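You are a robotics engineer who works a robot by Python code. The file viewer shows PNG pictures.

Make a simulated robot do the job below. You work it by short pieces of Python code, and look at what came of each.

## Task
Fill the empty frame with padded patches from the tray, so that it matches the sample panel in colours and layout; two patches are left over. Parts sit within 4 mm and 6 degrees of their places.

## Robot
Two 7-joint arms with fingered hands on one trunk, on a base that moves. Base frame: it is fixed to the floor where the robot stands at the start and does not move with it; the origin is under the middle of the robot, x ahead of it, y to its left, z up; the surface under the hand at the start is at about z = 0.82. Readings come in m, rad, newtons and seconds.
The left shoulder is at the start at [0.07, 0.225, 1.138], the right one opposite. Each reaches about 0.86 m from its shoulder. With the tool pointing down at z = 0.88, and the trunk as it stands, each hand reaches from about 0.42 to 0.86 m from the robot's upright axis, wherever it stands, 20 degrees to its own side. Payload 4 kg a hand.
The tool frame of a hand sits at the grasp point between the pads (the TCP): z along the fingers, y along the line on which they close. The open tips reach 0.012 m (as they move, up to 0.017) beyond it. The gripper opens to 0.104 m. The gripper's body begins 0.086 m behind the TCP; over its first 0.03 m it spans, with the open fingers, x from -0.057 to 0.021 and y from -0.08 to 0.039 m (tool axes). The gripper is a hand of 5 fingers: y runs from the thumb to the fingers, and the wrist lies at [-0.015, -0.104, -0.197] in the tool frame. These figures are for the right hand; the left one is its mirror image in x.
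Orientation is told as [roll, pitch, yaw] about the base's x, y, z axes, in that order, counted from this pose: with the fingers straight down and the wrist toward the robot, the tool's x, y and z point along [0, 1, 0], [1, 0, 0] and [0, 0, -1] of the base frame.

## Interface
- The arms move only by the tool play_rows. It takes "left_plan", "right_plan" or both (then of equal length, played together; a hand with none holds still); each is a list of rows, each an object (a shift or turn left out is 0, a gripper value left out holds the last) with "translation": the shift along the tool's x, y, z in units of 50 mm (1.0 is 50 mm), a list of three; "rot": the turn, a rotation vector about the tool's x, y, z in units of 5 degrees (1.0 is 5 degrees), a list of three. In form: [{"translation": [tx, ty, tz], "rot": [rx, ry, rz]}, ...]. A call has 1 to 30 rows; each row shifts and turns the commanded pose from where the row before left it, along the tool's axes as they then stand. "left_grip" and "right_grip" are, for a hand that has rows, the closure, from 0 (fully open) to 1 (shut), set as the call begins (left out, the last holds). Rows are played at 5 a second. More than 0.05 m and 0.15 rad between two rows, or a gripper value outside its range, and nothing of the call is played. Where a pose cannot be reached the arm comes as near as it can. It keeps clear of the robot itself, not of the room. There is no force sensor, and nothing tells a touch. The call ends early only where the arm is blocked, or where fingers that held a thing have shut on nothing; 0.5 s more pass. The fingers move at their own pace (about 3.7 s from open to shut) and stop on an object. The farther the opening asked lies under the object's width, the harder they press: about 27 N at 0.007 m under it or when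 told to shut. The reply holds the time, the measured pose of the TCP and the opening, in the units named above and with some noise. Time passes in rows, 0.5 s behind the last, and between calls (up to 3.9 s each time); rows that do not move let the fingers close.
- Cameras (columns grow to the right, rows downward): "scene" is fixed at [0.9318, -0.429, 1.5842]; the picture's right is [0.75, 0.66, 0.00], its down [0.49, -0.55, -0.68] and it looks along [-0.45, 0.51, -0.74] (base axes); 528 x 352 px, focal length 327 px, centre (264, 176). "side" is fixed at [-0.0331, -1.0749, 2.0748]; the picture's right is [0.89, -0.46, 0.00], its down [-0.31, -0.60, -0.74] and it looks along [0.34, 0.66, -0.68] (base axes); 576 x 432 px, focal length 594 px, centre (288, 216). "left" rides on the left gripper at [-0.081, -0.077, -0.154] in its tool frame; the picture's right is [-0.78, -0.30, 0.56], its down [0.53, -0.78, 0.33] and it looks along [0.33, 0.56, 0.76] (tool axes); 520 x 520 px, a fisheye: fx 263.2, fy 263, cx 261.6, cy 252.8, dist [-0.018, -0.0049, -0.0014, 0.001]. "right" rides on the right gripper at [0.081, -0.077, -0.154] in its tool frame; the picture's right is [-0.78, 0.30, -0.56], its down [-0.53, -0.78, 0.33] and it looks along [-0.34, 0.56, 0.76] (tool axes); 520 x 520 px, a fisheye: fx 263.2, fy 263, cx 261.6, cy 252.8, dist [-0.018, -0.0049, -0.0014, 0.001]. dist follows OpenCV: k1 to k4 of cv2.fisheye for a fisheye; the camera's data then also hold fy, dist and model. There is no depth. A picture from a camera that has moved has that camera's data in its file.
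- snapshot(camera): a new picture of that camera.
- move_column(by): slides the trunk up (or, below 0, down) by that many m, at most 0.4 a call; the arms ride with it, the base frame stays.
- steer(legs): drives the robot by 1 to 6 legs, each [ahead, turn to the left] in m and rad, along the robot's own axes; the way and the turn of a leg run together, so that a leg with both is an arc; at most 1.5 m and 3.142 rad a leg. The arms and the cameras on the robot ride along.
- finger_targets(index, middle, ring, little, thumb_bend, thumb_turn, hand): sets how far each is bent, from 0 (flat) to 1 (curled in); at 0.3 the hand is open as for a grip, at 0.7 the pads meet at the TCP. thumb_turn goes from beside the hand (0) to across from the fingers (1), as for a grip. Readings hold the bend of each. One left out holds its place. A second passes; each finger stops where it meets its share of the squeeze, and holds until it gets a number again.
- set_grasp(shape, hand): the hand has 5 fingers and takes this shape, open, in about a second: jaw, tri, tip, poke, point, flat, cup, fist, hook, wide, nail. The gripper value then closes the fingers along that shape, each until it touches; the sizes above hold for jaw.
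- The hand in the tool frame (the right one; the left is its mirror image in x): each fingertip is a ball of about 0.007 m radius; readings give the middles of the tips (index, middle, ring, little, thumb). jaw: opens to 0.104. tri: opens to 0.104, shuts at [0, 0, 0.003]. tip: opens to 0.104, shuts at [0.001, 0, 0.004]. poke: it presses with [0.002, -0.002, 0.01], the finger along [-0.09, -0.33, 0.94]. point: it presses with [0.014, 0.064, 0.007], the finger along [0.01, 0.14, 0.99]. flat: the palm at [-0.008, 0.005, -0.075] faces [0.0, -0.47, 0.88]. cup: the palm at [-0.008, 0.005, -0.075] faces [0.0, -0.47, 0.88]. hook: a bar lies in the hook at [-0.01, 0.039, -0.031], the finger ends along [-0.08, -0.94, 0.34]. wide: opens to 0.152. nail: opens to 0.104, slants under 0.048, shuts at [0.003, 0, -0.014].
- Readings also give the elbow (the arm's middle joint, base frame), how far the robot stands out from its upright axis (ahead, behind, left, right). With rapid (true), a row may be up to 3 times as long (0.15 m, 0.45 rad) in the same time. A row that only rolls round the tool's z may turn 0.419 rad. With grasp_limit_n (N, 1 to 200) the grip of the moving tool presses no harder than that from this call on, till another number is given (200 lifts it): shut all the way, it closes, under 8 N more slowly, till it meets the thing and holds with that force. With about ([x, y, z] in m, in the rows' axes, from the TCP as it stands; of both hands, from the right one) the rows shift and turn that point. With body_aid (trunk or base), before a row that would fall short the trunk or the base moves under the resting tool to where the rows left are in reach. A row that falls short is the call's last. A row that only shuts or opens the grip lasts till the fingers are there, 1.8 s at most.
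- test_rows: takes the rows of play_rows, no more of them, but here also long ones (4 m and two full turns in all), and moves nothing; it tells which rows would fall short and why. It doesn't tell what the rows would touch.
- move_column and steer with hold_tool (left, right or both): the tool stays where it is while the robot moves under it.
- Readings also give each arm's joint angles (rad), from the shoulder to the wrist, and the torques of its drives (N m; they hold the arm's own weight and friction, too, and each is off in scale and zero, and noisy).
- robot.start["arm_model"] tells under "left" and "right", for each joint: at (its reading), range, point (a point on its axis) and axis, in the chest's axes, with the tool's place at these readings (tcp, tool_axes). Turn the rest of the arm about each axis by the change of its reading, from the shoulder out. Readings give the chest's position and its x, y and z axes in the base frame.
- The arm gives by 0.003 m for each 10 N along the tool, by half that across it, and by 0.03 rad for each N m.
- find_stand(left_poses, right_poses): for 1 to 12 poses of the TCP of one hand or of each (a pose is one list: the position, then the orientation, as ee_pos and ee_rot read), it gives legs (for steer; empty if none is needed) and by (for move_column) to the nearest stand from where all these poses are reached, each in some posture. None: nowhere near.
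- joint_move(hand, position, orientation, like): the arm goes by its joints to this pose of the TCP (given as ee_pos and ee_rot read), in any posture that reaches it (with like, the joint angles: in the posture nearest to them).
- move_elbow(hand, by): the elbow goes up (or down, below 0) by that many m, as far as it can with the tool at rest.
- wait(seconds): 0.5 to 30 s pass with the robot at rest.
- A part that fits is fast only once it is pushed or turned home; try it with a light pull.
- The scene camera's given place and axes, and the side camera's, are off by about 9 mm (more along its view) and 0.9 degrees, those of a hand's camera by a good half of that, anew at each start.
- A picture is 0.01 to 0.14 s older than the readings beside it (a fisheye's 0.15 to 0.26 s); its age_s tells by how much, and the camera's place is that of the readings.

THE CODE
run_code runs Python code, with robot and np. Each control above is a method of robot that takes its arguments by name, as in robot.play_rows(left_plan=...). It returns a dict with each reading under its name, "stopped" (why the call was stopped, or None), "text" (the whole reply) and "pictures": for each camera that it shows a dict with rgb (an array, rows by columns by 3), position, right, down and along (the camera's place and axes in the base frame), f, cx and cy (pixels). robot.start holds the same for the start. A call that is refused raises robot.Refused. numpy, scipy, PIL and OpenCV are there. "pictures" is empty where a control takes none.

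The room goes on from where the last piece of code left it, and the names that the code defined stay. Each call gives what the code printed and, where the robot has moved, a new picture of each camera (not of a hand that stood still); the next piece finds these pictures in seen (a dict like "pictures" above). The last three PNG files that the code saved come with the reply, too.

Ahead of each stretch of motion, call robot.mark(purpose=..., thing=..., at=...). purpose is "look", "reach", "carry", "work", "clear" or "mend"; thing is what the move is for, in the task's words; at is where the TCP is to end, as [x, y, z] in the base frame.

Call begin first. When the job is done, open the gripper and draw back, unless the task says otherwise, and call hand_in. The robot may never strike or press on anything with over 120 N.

Request:
begin()

```text
The code runs in /workdir/runs/start0.
time_s: 0.0
left_ee_pos: [0.5182, 0.216, 1.1393]
left_ee_rot: [-0.001, 0.0, 0.0]
left_finger_gap: 0.1037
left_shape: jaw
left_bend: [0.3, 0.3, 0.3, 0.3, 0.3, 0.97]
left_fingertips: [[-0.0069, 0.0577, 0.0029], [0.0111, 0.0586, 0.0035], [0.0284, 0.0596, -0.0005], [0.0438, 0.0567, -0.0189], [-0.0001, -0.0582, 0.0022]]
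left_joint angles: [1.429, 0.717, -0.686, 1.934, 1.101, -2.011, 0.848]
left_joint torques: [15.04, 1.14, 4.19, 0.05, -0.3, 0.72, -0.01]
left_elbow: [0.3293, 0.4294, 1.1184]
right_ee_pos: [0.4651, -0.2062, 1.0902]
right_ee_rot: [0.001, -0.002, 0.0]
right_finger_gap: 0.1038
right_shape: jaw
right_bend: [0.3, 0.3, 0.3, 0.3, 0.3, 0.97]
right_fingertips: [[0.0055, 0.0584, 0.0032], [-0.0113, 0.0588, 0.003], [-0.028, 0.0584, 0.0002], [-0.0434, 0.0564, -0.0184], [0.0005, -0.0591, 0.002]]
right_joint angles: [1.574, 0.958, -1.016, 2.197, 1.286, -1.778, 1.11]
right_joint torques: [9.97, -0.03, 6.99, -1.13, -0.39, 0.4, -0.02]
right_elbow: [0.273, -0.4875, 1.1491]
trunk travel left (down, up): [-0.633, 0.307]
robot x, y, heading: [0.0019, -0.0012, -0.003]
stands out: [0.594, 0.27, 0.512, 0.559]
chest position: [0.0008, 0.0002, 1.1383]
chest axes: [[1.0, 0.0, -0.0002], [0.0, 1.0, 0.0], [0.0002, 0.0, 1.0]]
at 0 s; pictures: scene, right, left, side
```

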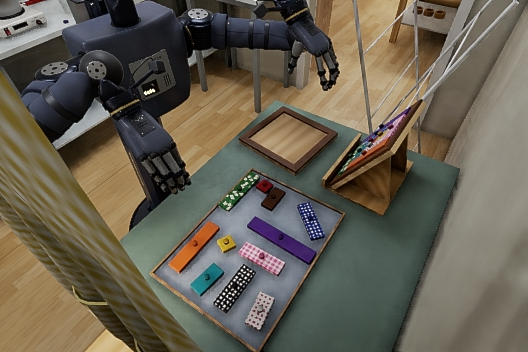

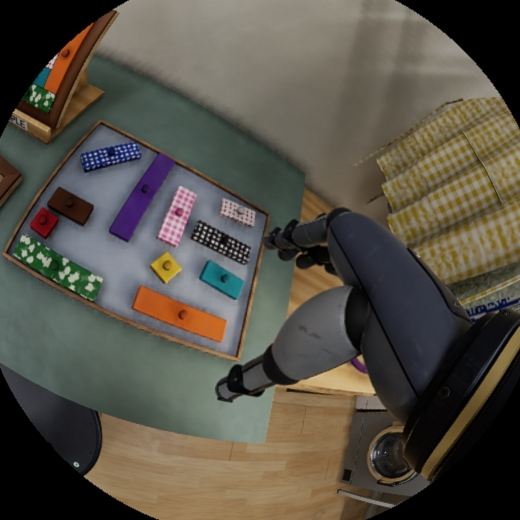

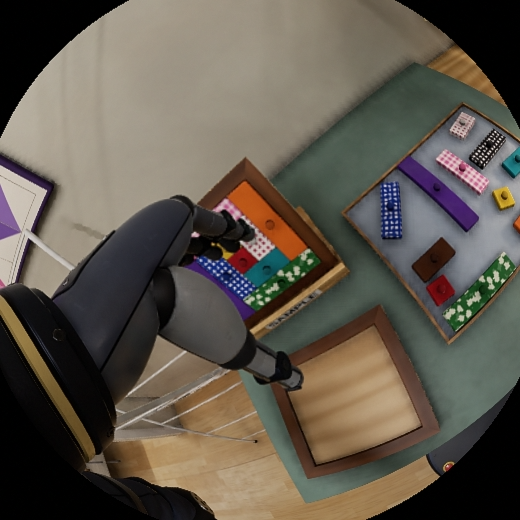

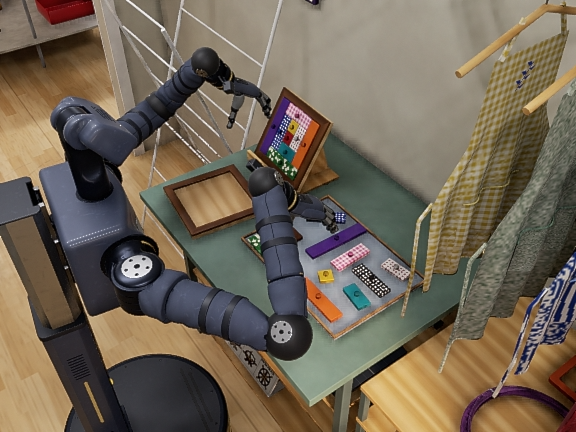

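```python
import cv2, os
from PIL import Image
print(os.getcwd(), os.listdir('.'))
S=robot.start
print(S.keys())
for k,p in S['pictures'].items():
    print(k,{a:(b if a!='rgb' else b.shape) for a,b in p.items()})
print(S['arm_model'])
def crop(p,box,s,name):
    im=p['rgb'] if isinstance(p,dict) else p
    x0,y0,x1,y1=box
    c=cv2.resize(np.ascontiguousarray(im[y0:y1,x0:x1]),None,fx=s,fy=s,interpolation=cv2.INTER_CUBIC)
    Image.fromarray(c).save(name)
P=S['pictures']
crop(P['side'],(240,75,350,205),8,'a.png')
crop(P['left'],(170,145,360,345),5,'b.png')
crop(P['scene'],(140,90,440,352),4,'c.png')
```

```text
/workdir/runs/start0 ['now.json', '.link', '.new', '.mark', '.shown', 'printed.txt', 'pics']
dict_keys(['stopped', 'text', 'time_s', 'left_ee_pos', 'left_ee_rot', 'left_finger_gap', 'left_shape', 'left_bend', 'left_fingertips', 'left_joint angles', 'left_joint torques', 'left_elbow', 'right_ee_pos', 'right_ee_rot', 'right_finger_gap', 'right_shape', 'right_bend', 'right_fingertips', 'right_joint angles', 'right_joint torques', 'right_elbow', 'trunk travel left (down, up)', 'robot x, y, heading', 'stands out', 'chest position', 'chest axes', 'pictures', 'arm_model'])
scene {'position': array([ 0.9318, -0.429 ,  1.5842]), 'right': array([0.7513, 0.66  , 0.    ]), 'down': array([ 0.4862, -0.5534, -0.6763]), 'along': array([-0.4463,  0.5081, -0.7366]), 'f': 326.7, 'cx': 264.0, 'cy': 176.0, 'age_s': 0.085, 'rgb': (352, 528, 3)}
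right {'position': array([ 0.3893, -0.1246,  1.244 ]), 'right': array([ 0.2949, -0.7774,  0.5556]), 'down': array([-0.7777, -0.5331, -0.3332]), 'along': array([ 0.5552, -0.3339, -0.7618]), 'f': 263.2, 'cx': 261.6, 'cy': 252.8, 'fy': 263.0, 'dist': array([-0.018 , -0.0049, -0.0014,  0.001 ]), 'model': 'fisheye', 'age_s': 0.218, 'rgb': (520, 520, 3)}
left {'position': array([0.442 , 0.1346, 1.2941]), 'right': array([-0.2958, -0.7767, -0.556 ]), 'down': array([-0.7771,  0.5342, -0.3328]), 'along': array([ 0.5554,  0.3337, -0.7616]), 'f': 263.2, 'cx': 261.6, 'cy': 252.8, 'fy': 263.0, 'dist': array([-0.018 , -0.0049, -0.0014,  0.001 ]), 'model': 'fisheye', 'age_s': 0.195, 'rgb': (520, 520, 3)}
side {'position': array([-0.0331, -1.0749,  2.0748]), 'right': array([ 0.889 , -0.4579,  0.    ]), 'down': array([-0.3094, -0.6008, -0.7371]), 'along': array([ 0.3375,  0.6553, -0.6757]), 'f': 593.5, 'cx': 288.0, 'cy': 216.0, 'age_s': 0.103, 'rgb': (432, 576, 3)}
{'left': {'at': [1.42908, 0.71681, -0.68522, 1.934, 1.10078, -2.0101, 0.84893], 'range': [[-1.15192, 2.96706], [-0.40143, 2.56563], [-2.56563, 2.56563], [0.03491, 2.51327], [-2.86234, 2.86234], [-2.00713, 2.00713], [-3.00197, 3.00197]], 'point': [[0.0698, 0.155, 0.0001], [0.0698, 0.225, 0.0001], [0.1437, 0.29, -0.0104], [0.3265, 0.4323, -0.0209], [0.3662, 0.3738, 0.0516], [0.4129, 0.2305, 0.1991], [0.446, 0.2305, 0.1551]], 'axis': [[0.0, -1.0, 0.0], [0.141, 0.0, 0.99], [-0.7464, -0.6569, 0.1063], [0.4144, -0.5838, -0.6982], [-0.2216, 0.6794, -0.6996], [-0.5994, -0.6608, -0.4519], [-0.602, -0.0001, 0.7985]], 'slides': [False, False, False, False, False, False, False], 'tcp': [0.5173, 0.2156, 0.0018], 'tool_axes': [[-0.0001, 1.0, 0.0], [1.0, 0.0001, 0.0002], [0.0002, 0.0, -1.0]]}, 'right': {'at': [1.57411, 0.95836, -1.01526, 2.19754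, 1.28578, -1.77884, 1.10933], 'range': [[-1.15192, 2.96706], [-0.40143, 2.56563], [-2.56563, 2.56563], [0.03491, 2.51327], [-2.86234, 2.86234], [-2.00713, 2.00713], [-3.00197, 3.00197]], 'point': [[0.0698, -0.155, 0.0001], [0.0698, -0.225, 0.0001], [0.1267, -0.306, 0.0003], [0.2733, -0.4853, 0.0113], [0.3131, -0.4059, 0.06], [0.3604, -0.2214, 0.1502], [0.3935, -0.2214, 0.1063]], 'axis': [[0.0, -1.0, 0.0], [0.0035, 0.0, -1.0], [0.5748, -0.8183, 0.002], [-0.4345, -0.3031, 0.8481], [0.2245, 0.8755, 0.4279], [0.7149, -0.4464, 0.5382], [0.6016, 0.0002, -0.7988]], 'slides': [False, False, False, False, False, False, False], 'tcp': [0.4648, -0.2063, -0.047], 'tool_axes': [[0.0008, 1.0, 0.0009], [1.0, -0.0008, -0.0003], [-0.0003, 0.0009, -1.0]]}}
at 0 s; pictures: a.png, b.png, c.png
```

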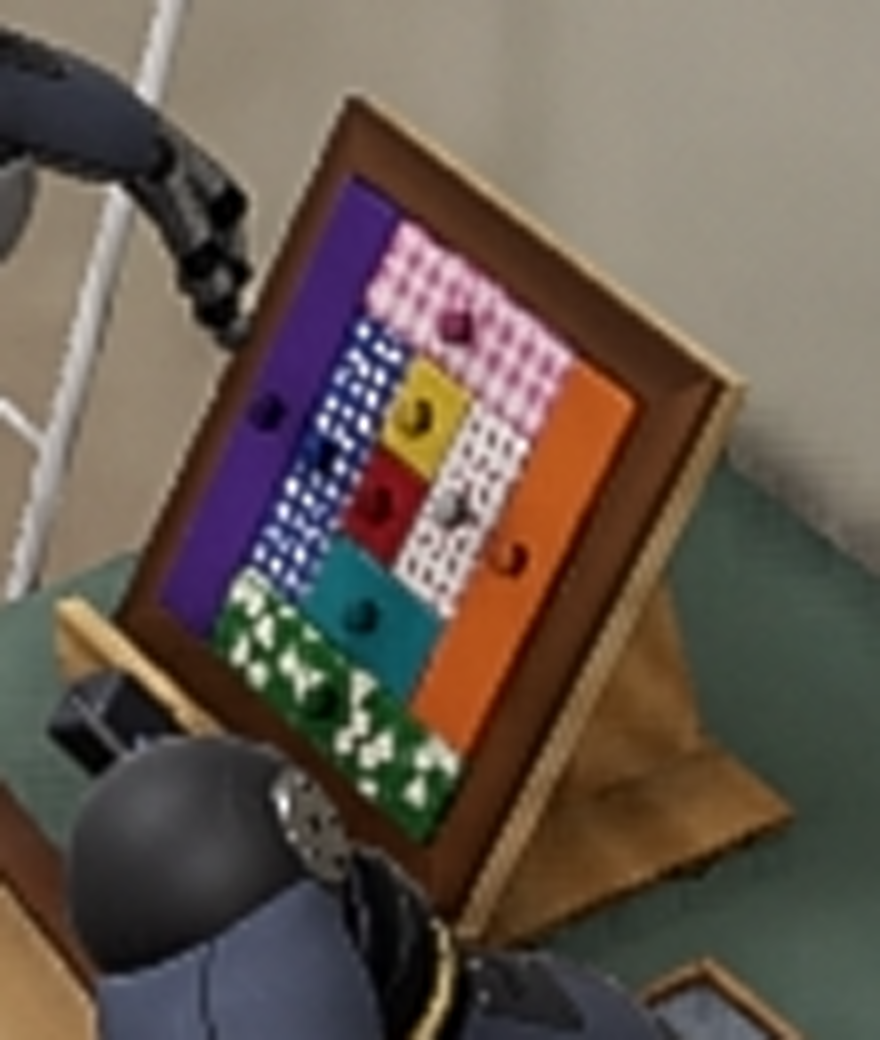

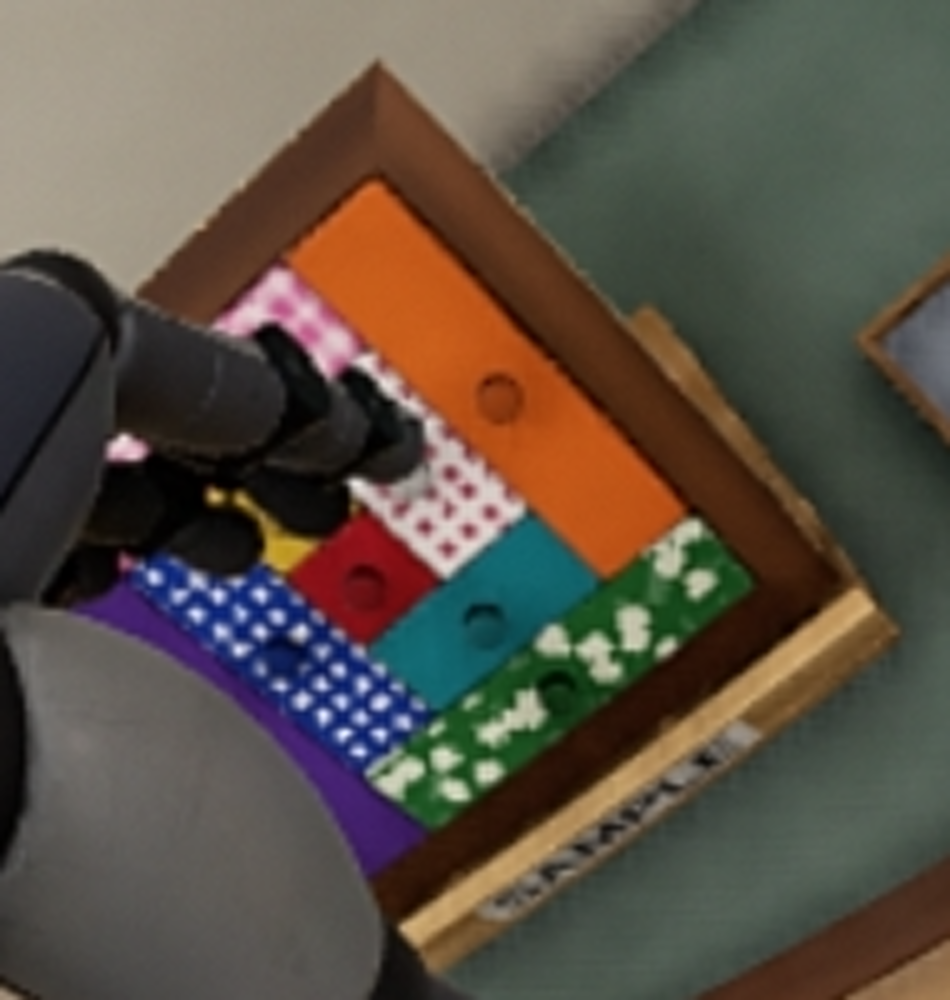

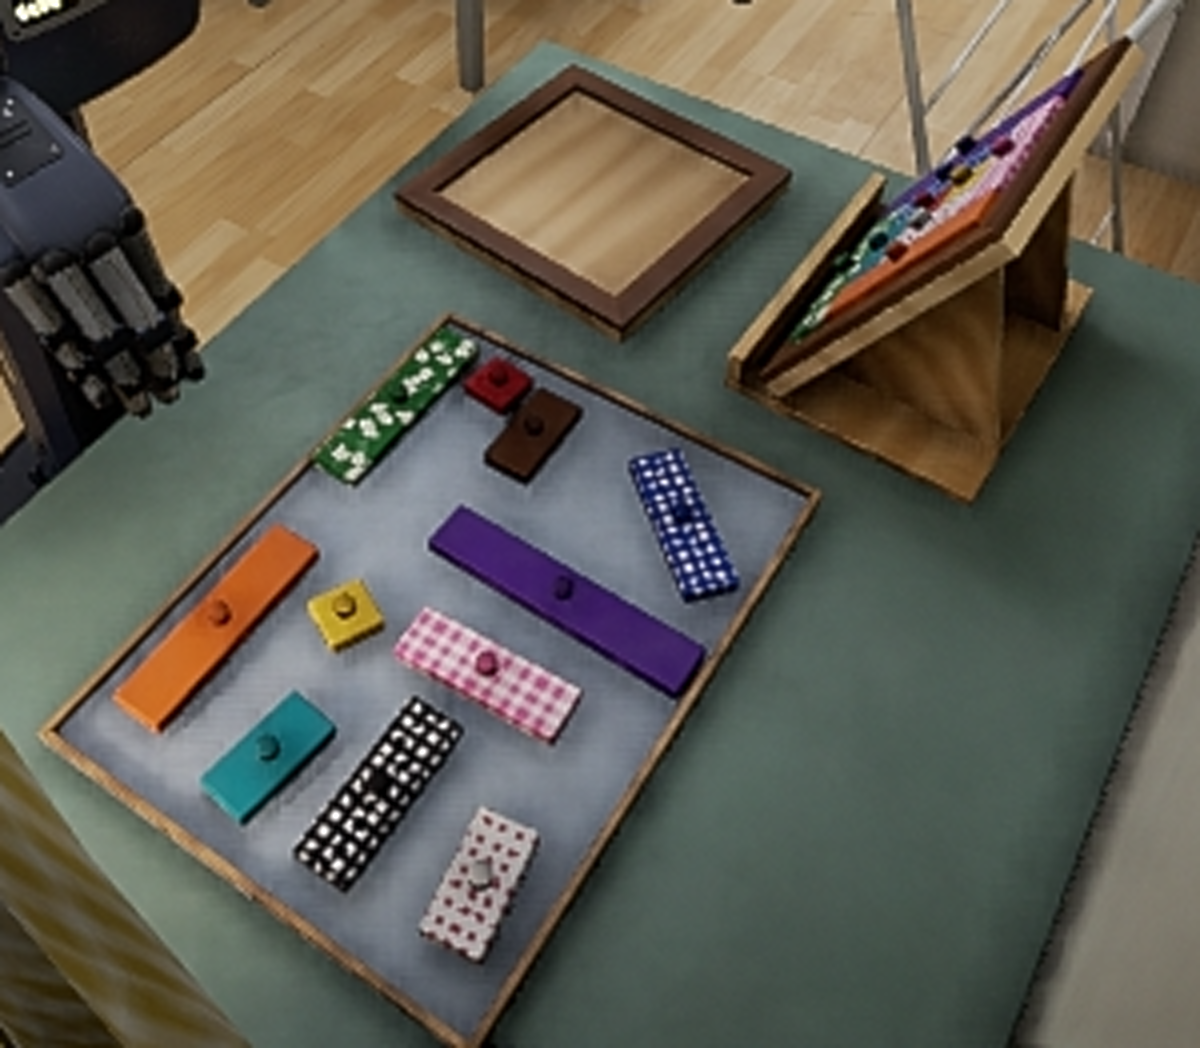

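```python
import time
def avg(cam,n=6):
    ims=[];ps=[]
    for i in range(n):
        r=robot.snapshot(camera=cam); p=r['pictures'][cam]; ims.append(p['rgb'].astype(np.float32)); ps.append(p)
    q=dict(ps[-1]); q['rgbf']=np.mean(ims,0); q['rgb']=np.clip(q['rgbf']+.5,0,255).astype(np.uint8)
    for k in ['position','right','down','along']: q[k]=np.mean([p[k] for p in ps],0)
    q['sd']=np.std(ims,0).mean(); q['r']=r
    return q
t=time.time()
A0={c:avg(c,8) for c in ['scene','side','left','right']}
print(time.time()-t,[A0[c]['sd'] for c in A0]); print(A0['left']['r']['text'])
crop(A0['left'],(260,290,460,500),5,'a.png')
crop(A0['right'],(0,105,290,375),4,'b.png')
crop(A0['scene'],(225,95,350,185),9,'c.png')
```

```text
16.2266845703125 [np.float32(0.6877331), np.float32(0.6894153), np.float32(3.8091986), np.float32(3.2587962)]
taken
at 0 s; pictures: a.png, b.png, c.png
```

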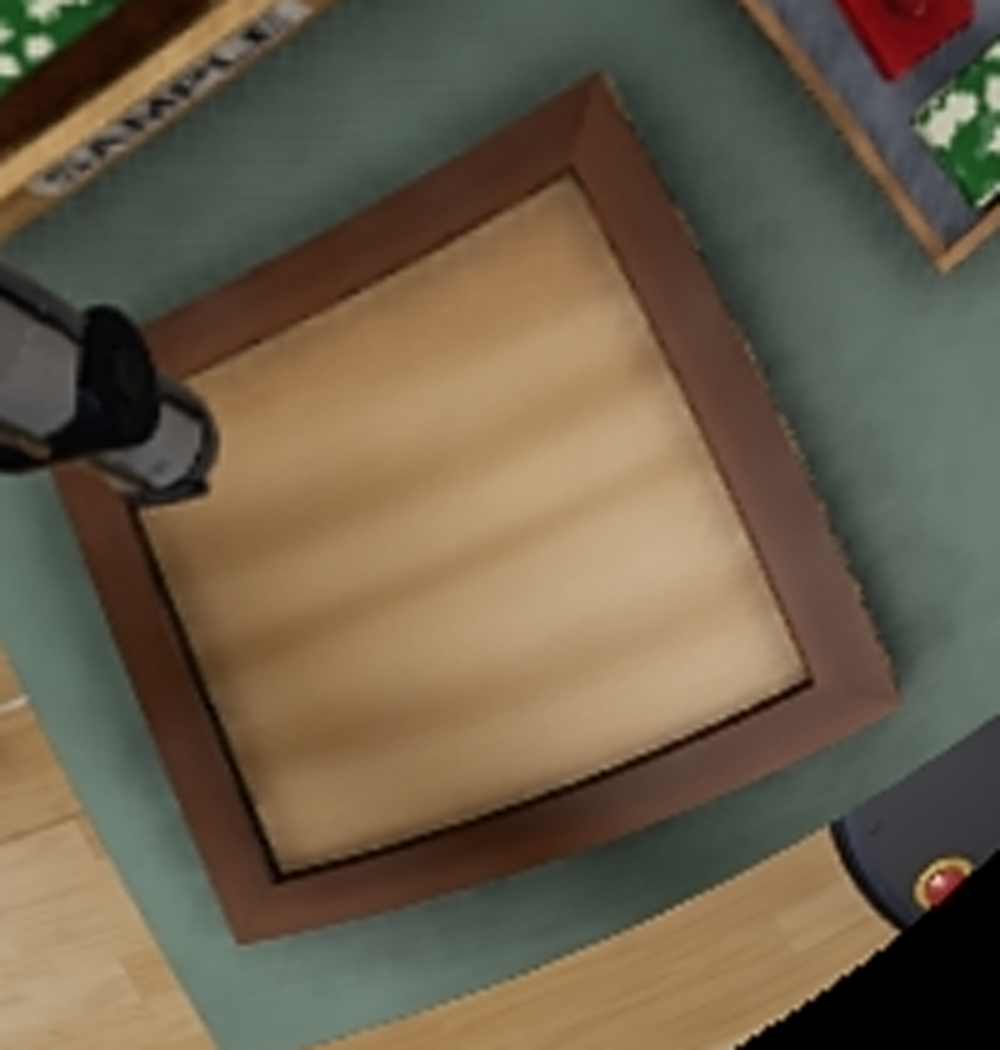

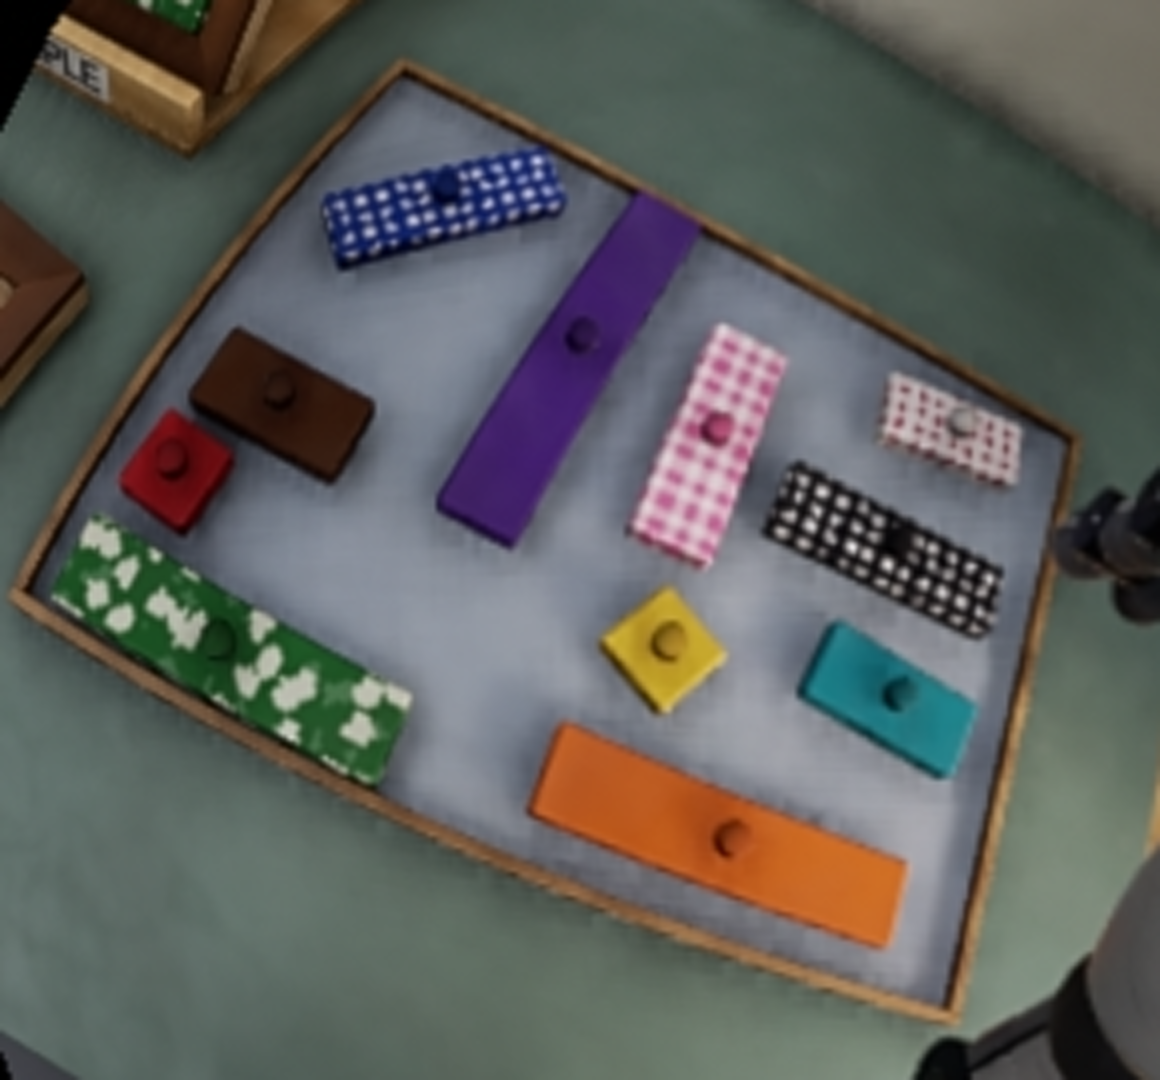

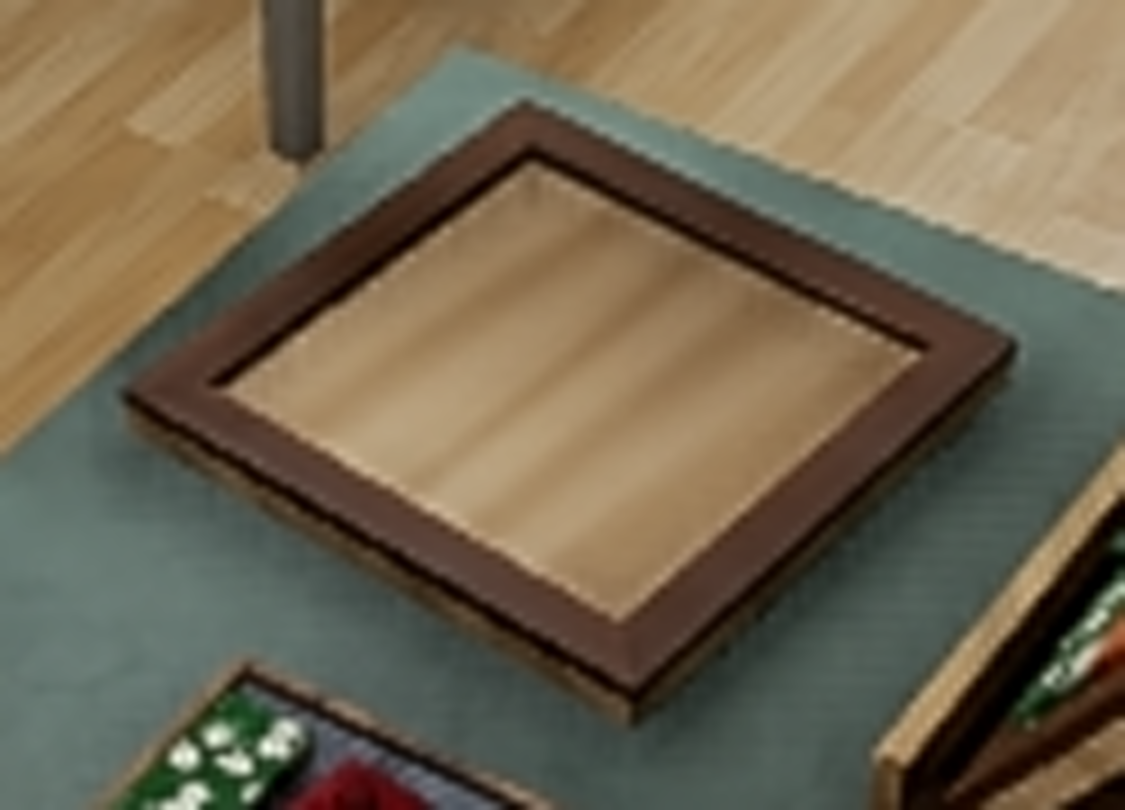

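```python
from scipy.spatial.transform import Rotation as Rot
from scipy.optimize import least_squares
from scipy import ndimage as ndi
def orth(M):
    u,s,vt=np.linalg.svd(M); return u@vt
class Cam:
    def __init__(s,p,pos=None,R=None):
        s.p=p; s.pos=np.array(p['position'],float) if pos is None else pos
        s.R=orth(np.array([p['right'],p['down'],p['along']]).T) if R is None else R
        s.fish='dist' in p; s.f=p['f']; s.fy=p.get('fy',p['f']); s.cx=p['cx']; s.cy=p['cy']
        if not s.fish: s.cx-=.5; s.cy-=.5
        s.d=p.get('dist')
    def proj(s,X):
        X=np.asarray(X,float); c=(X-s.pos)@s.R
        if s.fish:
            r=np.hypot(c[...,0],c[...,1])+1e-12; th=np.arctan2(r,c[...,2]); t2=th*th; k=s.d
            td=th*(1+t2*(k[0]+t2*(k[1]+t2*(k[2]+t2*k[3]))))
            return np.stack([s.cx+s.f*td*c[...,0]/r,s.cy+s.fy*td*c[...,1]/r],-1)
        return np.stack([s.cx+s.f*c[...,0]/c[...,2],s.cy+s.fy*c[...,1]/c[...,2]],-1)
    def ray(s,uv):
        uv=np.asarray(uv,float); a=(uv[...,0]-s.cx)/s.f; b=(uv[...,1]-s.cy)/s.fy
        if s.fish:
            td=np.hypot(a,b)+1e-12; th=td.copy(); k=s.d
            for i in range(20):
                t2=th*th; th=td/(1+t2*(k[0]+t2*(k[1]+t2*(k[2]+t2*k[3]))))
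            c=np.stack([np.sin(th)*a/td,np.sin(th)*b/td,np.cos(th)],-1)
        else:
            c=np.stack([a,b,np.ones_like(a)],-1); c/=np.linalg.norm(c,axis=-1,keepdims=True)
        return c@s.R.T
    def onz(s,uv,z):
        d=s.ray(uv); t=(z-s.pos[2])/d[...,2]; return s.pos+d*t[...,None]
    def adj(s,v):
        return Cam(s.p,s.pos+s.R@np.array(v[:3]),s.R@Rot.from_rotvec(v[3:6]).as_matrix())
def ortho(cam,xr,yr,z,res=0.0005,grid=None):
    xs=np.arange(xr[1],xr[0],-res); ys=np.arange(yr[1],yr[0],-res)
    X,Y=np.meshgrid(xs,ys,indexing='ij'); uv=cam.proj(np.stack([X,Y,np.full_like(X,z)],-1)).astype(np.float32)
    im=cv2.remap(cam.p['rgb'],uv[...,0],uv[...,1],cv2.INTER_CUBIC)
    if grid:
        for x in np.arange(np.ceil(xr[0]/grid)*grid,xr[1],grid):
            r=int(round((xr[1]-x)/res)); cv2.line(im,(0,r),(im.shape[1],r),(255,255,255),1); cv2.putText(im,'%.2f'%x,(0,r-2),0,.45,(255,255,0),1)
        for y in np.arange(np.ceil(yr[0]/grid)*grid,yr[1],grid):
            c=int(round((yr[1]-y)/res)); cv2.line(im,(c,0),(c,im.shape[0]),(255,255,255),1); cv2.putText(im,'%.2f'%y,(c+2,12),0,.45,(255,255,0),1)
    return im
def save(im,n): Image.fromarray(im).save(n)
C0={c:Cam(A0[c]) for c in A0}
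ims=[ortho(C0[c],(0.25,0.85),(-0.45,0.45),0.835,0.001,0.1) for c in ['scene','side','left','right']]
save(np.vstack(ims[:2]),'a.png'); save(np.vstack(ims[2:]),'b.png')
```

```text
at 0 s; pictures: a.png, b.png
```

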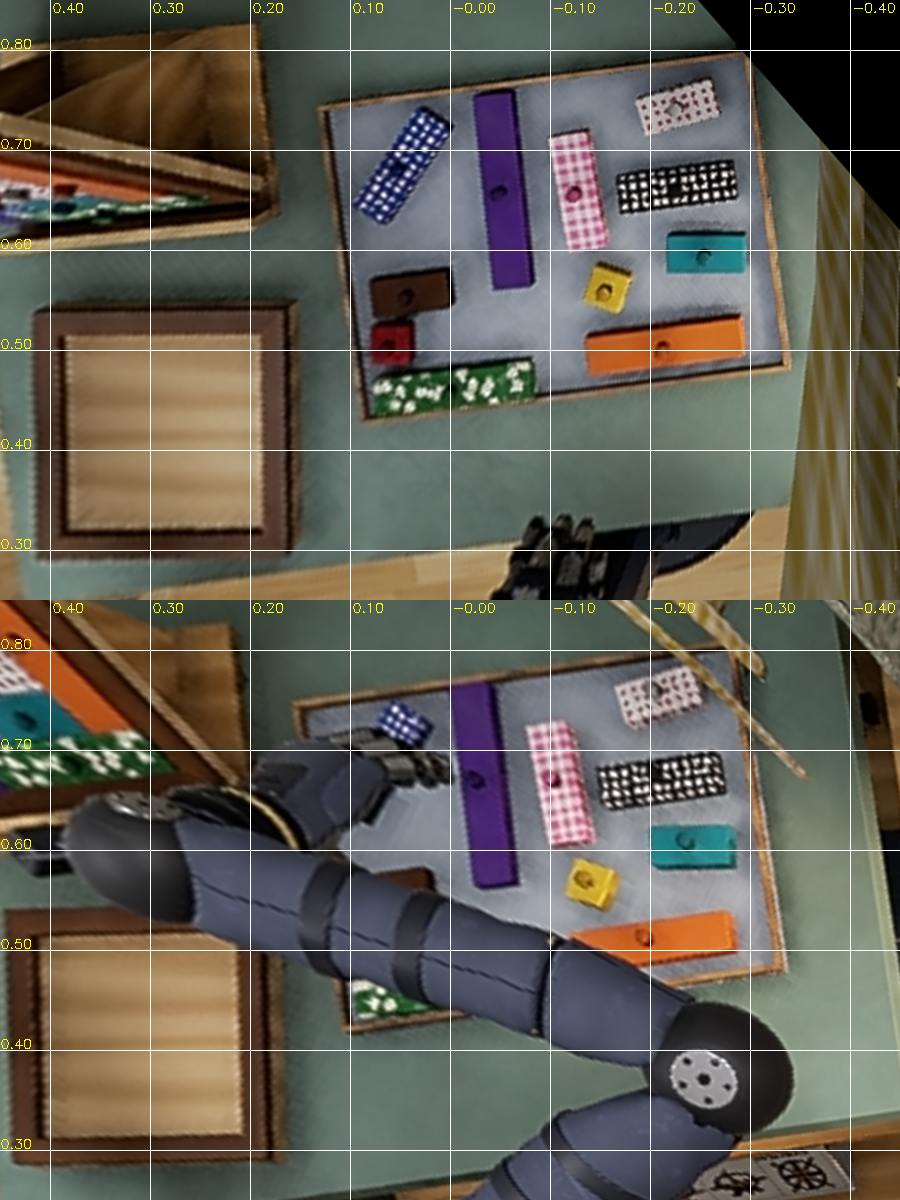

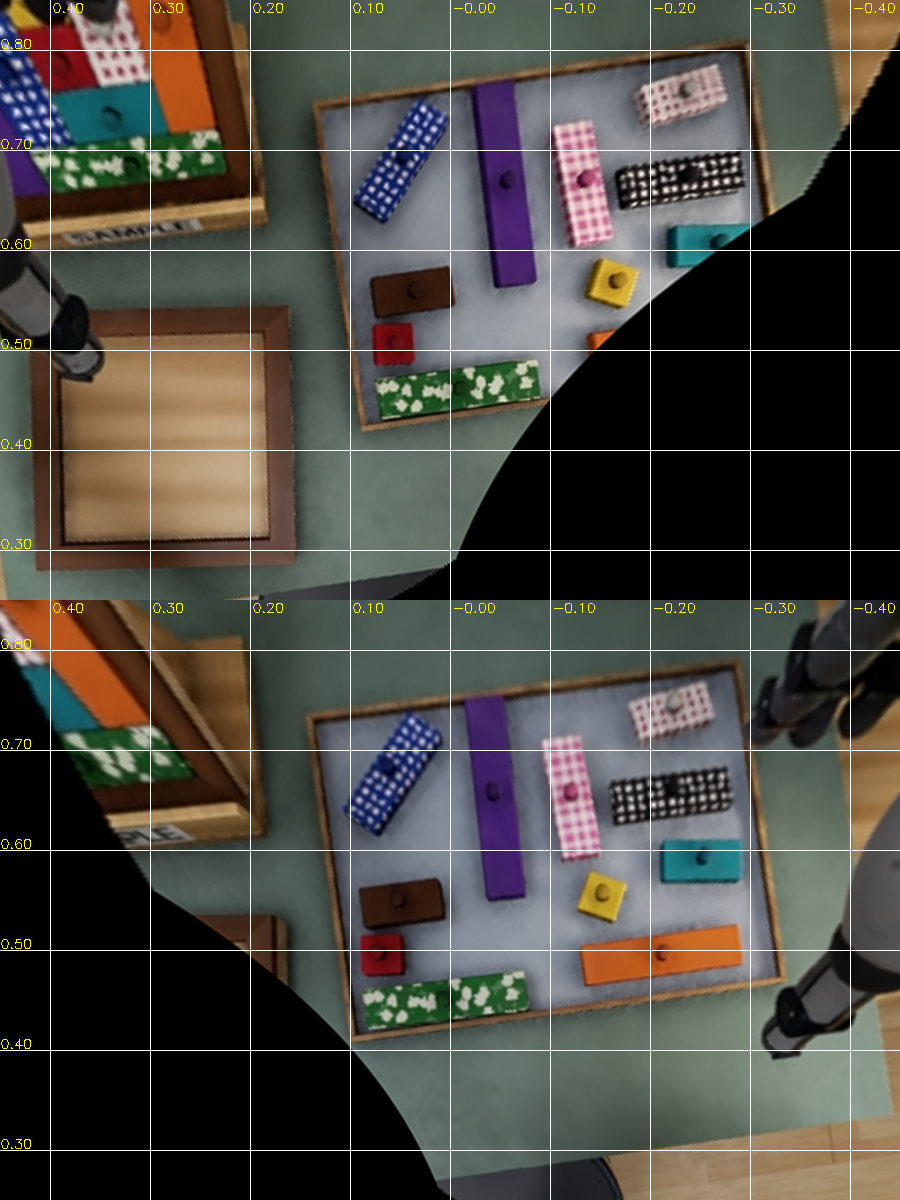

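```python
R0=np.array([[0,1,0],[1,0,0],[0,0,-1.]]).T
def Rtool(rpy): return Rot.from_euler('xyz',rpy).as_matrix()@R0
def rpy_of(R): return Rot.from_matrix(R@R0.T).as_euler('xyz')
AM=S['arm_model']
def fk(h,q,chest=np.array([0.0008,0.0002,1.1383]),Rc=np.eye(3),pts=False):
    m=AM[h]; R=np.eye(3); t=np.zeros(3); Ps=[]
    for i in range(7):
        a=np.array(m['axis'][i]); a/=np.linalg.norm(a); p=np.array(m['point'][i])
        Ps.append(R@p+t)
        Ri=Rot.from_rotvec(a*(q[i]-m['at'][i])).as_matrix()
        t=R@(p-Ri@p)+t; R=R@Ri
    pos=chest+Rc@(R@np.array(m['tcp'])+t); Rt=Rc@R@orth(np.array(m['tool_axes']).T)
    if pts: return pos,Rt,chest+np.array(Ps)@Rc.T
    return pos,Rt
def ik(h,pos,R,q0=None,chest=np.array([0.0008,0.0002,1.1383])):
    m=AM[h]; rg=np.array(m['range']); mid=rg.mean(1); hw=(rg[:,1]-rg[:,0])/2
    q0=np.clip(np.array(m['at'] if q0 is None else q0),rg[:,0]+.01,rg[:,1]-.01)
    def f(q):
        p,Rt=fk(h,q,chest); return np.r_[(p-pos)*100,Rot.from_matrix(Rt@R.T).as_rotvec()*30,0.1*((q-mid)/hw)**3]
    r=least_squares(f,q0,bounds=(rg[:,0],rg[:,1]),max_nfev=60)
    return r.x,np.linalg.norm(r.fun[:6]),np.minimum(r.x-rg[:,0],rg[:,1]-r.x)
pick0=dict(purple=(0.657,-0.05),pink=(0.66,-0.125),orange=(0.502,-0.213),green=(0.457,0.0),blue=(0.683,0.05),yellow=(0.56,-0.156),red=(0.503,0.061),white=(0.746,-0.226),teal=(0.597,-0.255))
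cell=dict(purple=(0,2,5,0),pink=(2,0,3,90),orange=(0.5,-2,4,0),green=(-2,-0.5,4,90),blue=(0,1,3,0),yellow=(1,0,1,0),red=(0,0,1,0),white=(0.5,-1,2,0),teal=(-1,-0.5,2,90))
for h,yaws in [('right',range(-40,141,20)),('left',range(-120,81,20))]:
    print(h,list(yaws))
    for n in ['purple','orange','green','blue','white','teal']:
        for nm,xy in [('pick',pick0[n]),('place',(0.413+.04*cell[n][0],0.287+.04*cell[n][1]))]:
            out=[]
            for y in yaws:
                q,e,mg=ik(h,np.r_[xy,0.85],Rtool([0,0,np.radians(y)]))
                out.append('  --  ' if e>0.02 else '%.2f/%d'%(mg.min(),mg.argmin()+1))
            print('%7s %5s'%(n,nm),' '.join(out))
```

```text
right [-40, -20, 0, 20, 40, 60, 80, 100, 120, 140]
 purple  pick 0.45/6 0.60/6 0.75/2 0.81/2 0.82/2 0.78/2 0.69/2 0.46/4   --     --  
 purple place   --     --     --     --     --     --     --     --     --     --  
 orange  pick 0.35/6 0.37/4 0.36/4 0.41/4 0.51/4 0.64/4 0.79/4 0.67/6 0.51/6 0.37/6
 orange place   --   0.00/2 0.12/2 0.23/2 0.33/2 0.39/2 0.40/2 0.36/2 0.27/2 0.14/2
  green  pick 0.30/6 0.39/6 0.45/4 0.41/4 0.44/4 0.52/4 0.64/4 0.79/4 0.71/6 0.55/6
  green place   --     --     --     --   0.09/2 0.18/2 0.22/2 0.21/2 0.15/2 0.05/2
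   blue  pick 0.12/2 0.31/2 0.43/2 0.50/2 0.52/2 0.46/2 0.26/2   --     --     --  
   blue place   --     --     --     --     --   0.01/2 0.02/2   --     --     --  
  white  pick 0.67/6 0.83/6 0.89/2 0.88/2 0.64/4   --     --     --     --     --  
  white place   --     --   0.00/2 0.11/2 0.21/2 0.27/2 0.28/2 0.24/2 0.14/2   --  
   teal  pick 0.45/6 0.67/6 0.73/4 0.80/4 0.93/4 0.91/6 0.70/6 0.50/6 0.31/6 0.13/6
   teal place   --     --     --   0.02/2 0.13/2 0.20/2 0.23/2 0.21/2 0.13/2 0.01/2
left [-120, -100, -80, -60, -40, -20, 0, 20, 40, 60, 80]
 purple  pick   --     --   0.44/2 0.55/2 0.58/2 0.55/2 0.48/2 0.36/2 0.21/2   --     --  
 purple place 0.42/6 0.60/6 0.71/4 0.58/4 0.44/4 0.32/4 0.22/4 0.16/4 0.16/4 0.21/4 0.15/6
 orange  pick 0.11/2 0.25/2 0.33/2 0.34/2 0.30/2 0.22/2 0.11/2   --     --     --     --  
 orange place 0.60/6 0.65/4 0.52/4 0.38/4 0.26/4 0.17/4 0.13/4 0.14/4 0.21/6 0.24/6 0.09/7
  green  pick 0.71/6 0.79/4 0.64/4 0.52/4 0.44/4 0.41/4 0.45/4 0.28/6 0.28/6 0.25/7 0.05/7
  green place 0.45/4 0.36/4 0.26/4 0.14/4 0.03/4   --     --     --     --     --   0.00/7
   blue  pick   --     --   0.57/2 0.70/2 0.75/2 0.75/2 0.70/2 0.61/2 0.37/6 0.25/6   --  
   blue place 0.49/6 0.65/6 0.62/4 0.49/4 0.36/4 0.24/4 0.15/4 0.11/4 0.12/4 0.16/6 0.16/6
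  white  pick   --     --     --     --     --     --     --     --     --     --     --  
  white place 0.56/6 0.69/4 0.56/4 0.42/4 0.30/4 0.19/4 0.13/4 0.13/4 0.14/6 0.22/6 0.18/7
   teal  pick   --     --     --   0.02/2 0.03/2   --     --     --     --     --     --  
   teal place 0.59/4 0.50/4 0.38/4 0.26/4 0.14/4 0.03/4   --     --     --   0.07/4 0.07/7
at 0 s; pictures: none, as the robot has not moved
```

```python
crop(A0['left'],(205,170,330,320),8,'a.png')
save(ortho(C0['right'],(0.40,0.80),(-0.35,0.16),0.835,0.0004),'b.png')
save(ortho(C0['left'],(0.26,0.56),(-0.12,0.45),0.835,0.0004),'c.png')
```

```text
at 0 s; pictures: a.png, b.png, c.png
```

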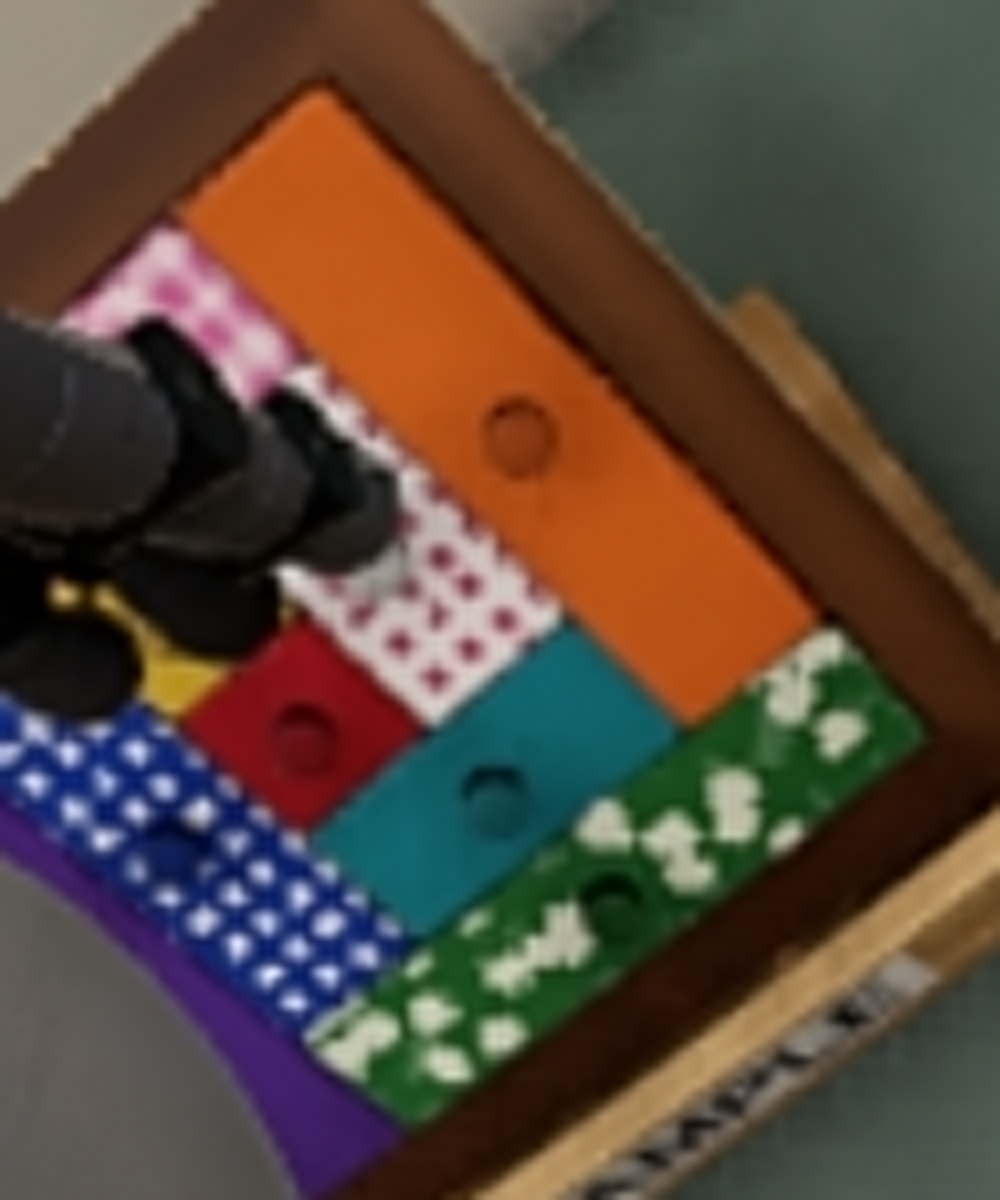

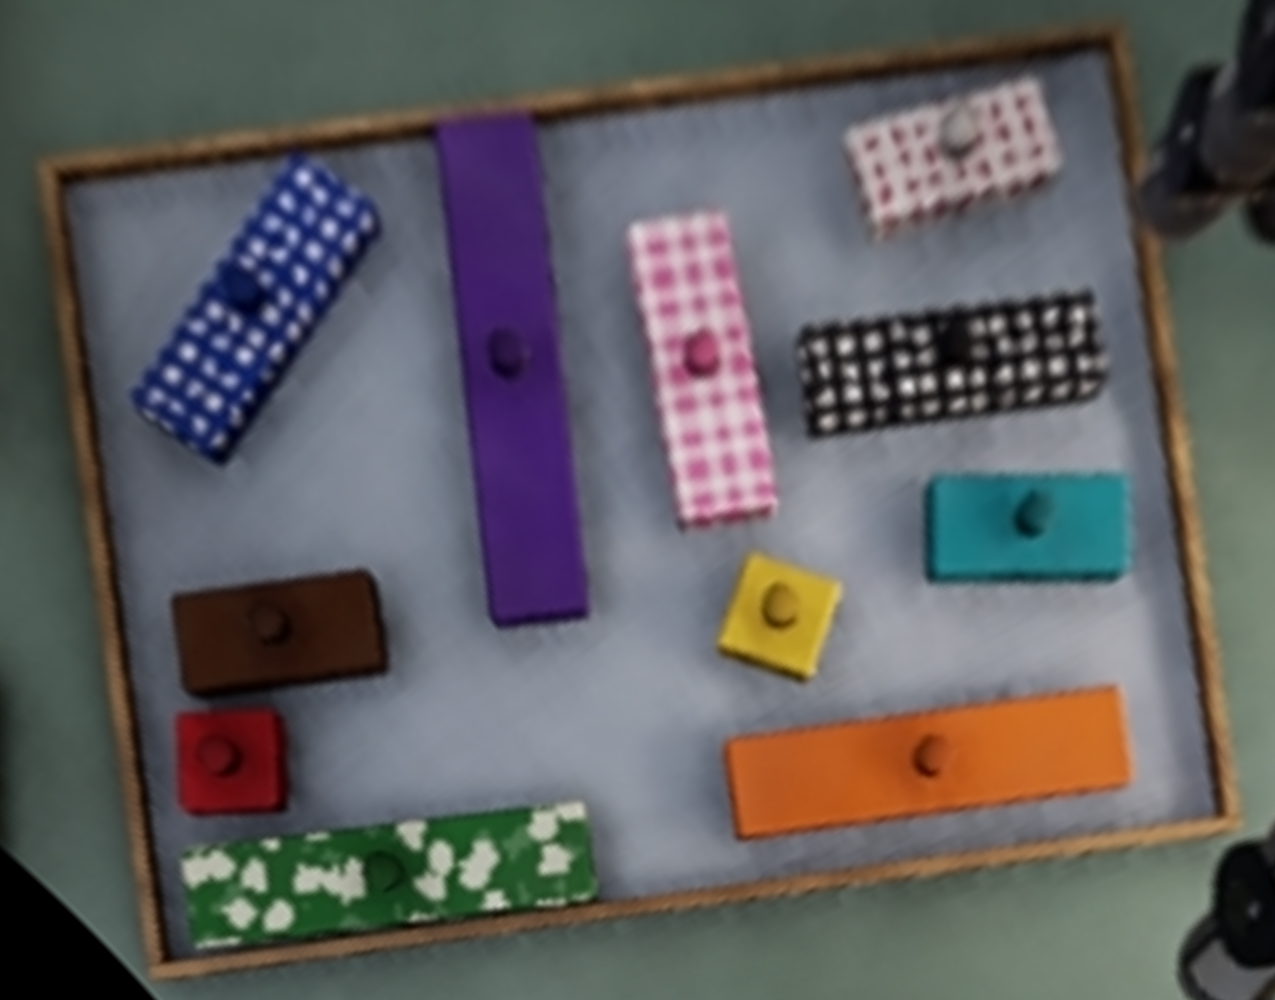

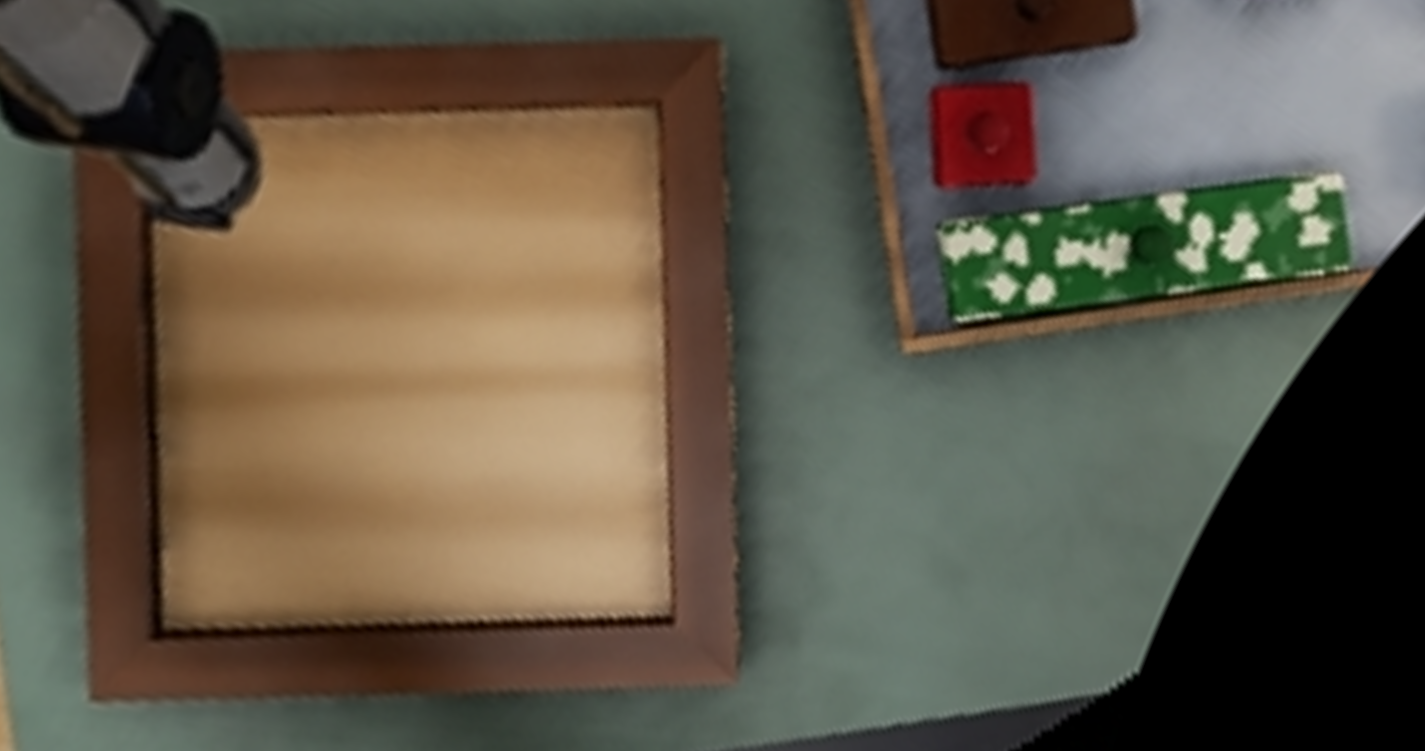

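```python
NC=dict(purple=5,pink=3,orange=4,green=4,blue=3,yellow=1,red=1,white=2,teal=2,brown=2,black=3)
def o2w(c,r,x1=0.80,y1=0.16,res=0.0004): return np.array([x1-r*res,y1-c*res])
# rough hand clicks (raw pixels) for a first alignment
def cr(box,s,c,r): return np.array([box[0]+(c+.5)/s-.5,box[1]+(r+.5)/s-.5])
def fromortho(cam,c,r,x1,y1,res): return C0[cam].proj(np.r_[o2w(c,r,x1,y1,res),0.835])
clk={'scene':dict(t0=(319,106),t1=(745,53),t2=(787,368),t3=(364,421),f0=(35,312),f1=(286,311),f2=(287,559),f3=(37,557),ky=(604,292),ko=(662,349),kp=(498,193),kw=(674,109),kt=(703,257)),
 'side':dict(t0=(293,104),t1=(733,45),t2=(781,366),t3=(343,427),f0=(6,312),f2=(271,557),f3=(15,557),ky=(584,279),ko=(643,336),kp=(474,178),kw=(654,87),kt=(684,239)),
 'left':dict(t0=(314,103),t1=(747,44),t3=(361,431),f1=(288,307),f2=(295,563),f3=(36,570),ky=(618,279),kp=(508,179),kw=(688,88),kt=(720,240)),
 'right':dict(t0=(307,116),t1=(740,62),t2=(785,382),t3=(351,441),f1=(274,316),ky=(602,292),ko=(663,352),kp=(492,190),kw=(673,101),kt=(704,254))}
obs=[(c,k,fromortho(c,*v,0.85,0.45,0.001)) for c in clk for k,v in clk[c].items()]
keys=sorted({k for _,k,_ in obs}); cams=list(clk)
X0=np.array([C0['scene'].onz([u for c,kk,u in obs if c=='scene' and kk==k][0],0.835)[:2] for k in keys])
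sig={'scene':np.r_[.005,.005,.009,[.009]*3],'side':np.r_[.005,.005,.009,[.009]*3],'left':np.r_[.003,.003,.005,[.005]*3],'right':np.r_[.003,.003,.005,[.005]*3]}
def f(v):
    cs={c:C0[c].adj(v[6*i:6*i+6]) for i,c in enumerate(cams)}; z=dict(zip('tfk',v[24:27])); X=v[27:].reshape(-1,2)
    r=[(cs[c].proj(np.r_[X[keys.index(k)],z[k[0]]])-u)/0.5 for c,k,u in obs]
    return np.r_[np.concatenate(r),v[:24]/np.concatenate([sig[c] for c in cams])]
r=least_squares(f,np.r_[np.zeros(24),.83,.835,.84,X0.ravel()],x_scale=0.001)
np.set_printoptions(precision=4,suppress=True,linewidth=160)
print(r.x[:24].reshape(4,6),r.x[24:27],np.sqrt(np.mean(r.fun**2))); print(dict(zip(keys,r.x[27:].reshape(-1,2))))
camoff={c:r.x[6*i:6*i+6].copy() for i,c in enumerate(cams)}
C1={c:C0[c].adj(camoff[c]) for c in cams}
zt=r.x[24]+.003
ims=[ortho(C1[c],(0.25,0.85),(-0.35,0.45),zt,0.001,0.1) for c in ['scene','side','left','right']]
save(np.vstack([np.hstack(ims[:2]),np.hstack(ims[2:])]),'a.png')
```

```text
[[ 0.0035 -0.0045 -0.0071  0.0038 -0.0093 -0.0052]
 [-0.0008  0.      0.0043 -0.006   0.0006  0.0053]
 [ 0.0012  0.0047  0.0016  0.0029  0.0076  0.0058]
 [ 0.0044 -0.0011  0.0055  0.0024  0.0041 -0.0027]] [0.8373 0.8469 0.8505] 0.6816428568647722
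{'f0': array([0.5282, 0.4122]), 'f1': array([0.5348, 0.1604]), 'f2': array([0.2868, 0.1561]), 'f3': array([0.2845, 0.4061]), 'ko': array([ 0.5004, -0.2154]), 'kp': array([ 0.6551, -0.0512]), 'kt': array([ 0.5947, -0.2552]), 'kw': array([ 0.7416, -0.2256]), 'ky': array([ 0.5578, -0.1569]), 't0': array([0.7366, 0.1351]), 't1': array([ 0.7936, -0.2945]), 't2': array([ 0.4752, -0.3398]), 't3': array([0.4149, 0.0904])}
at 0 s; pictures: a.png
```

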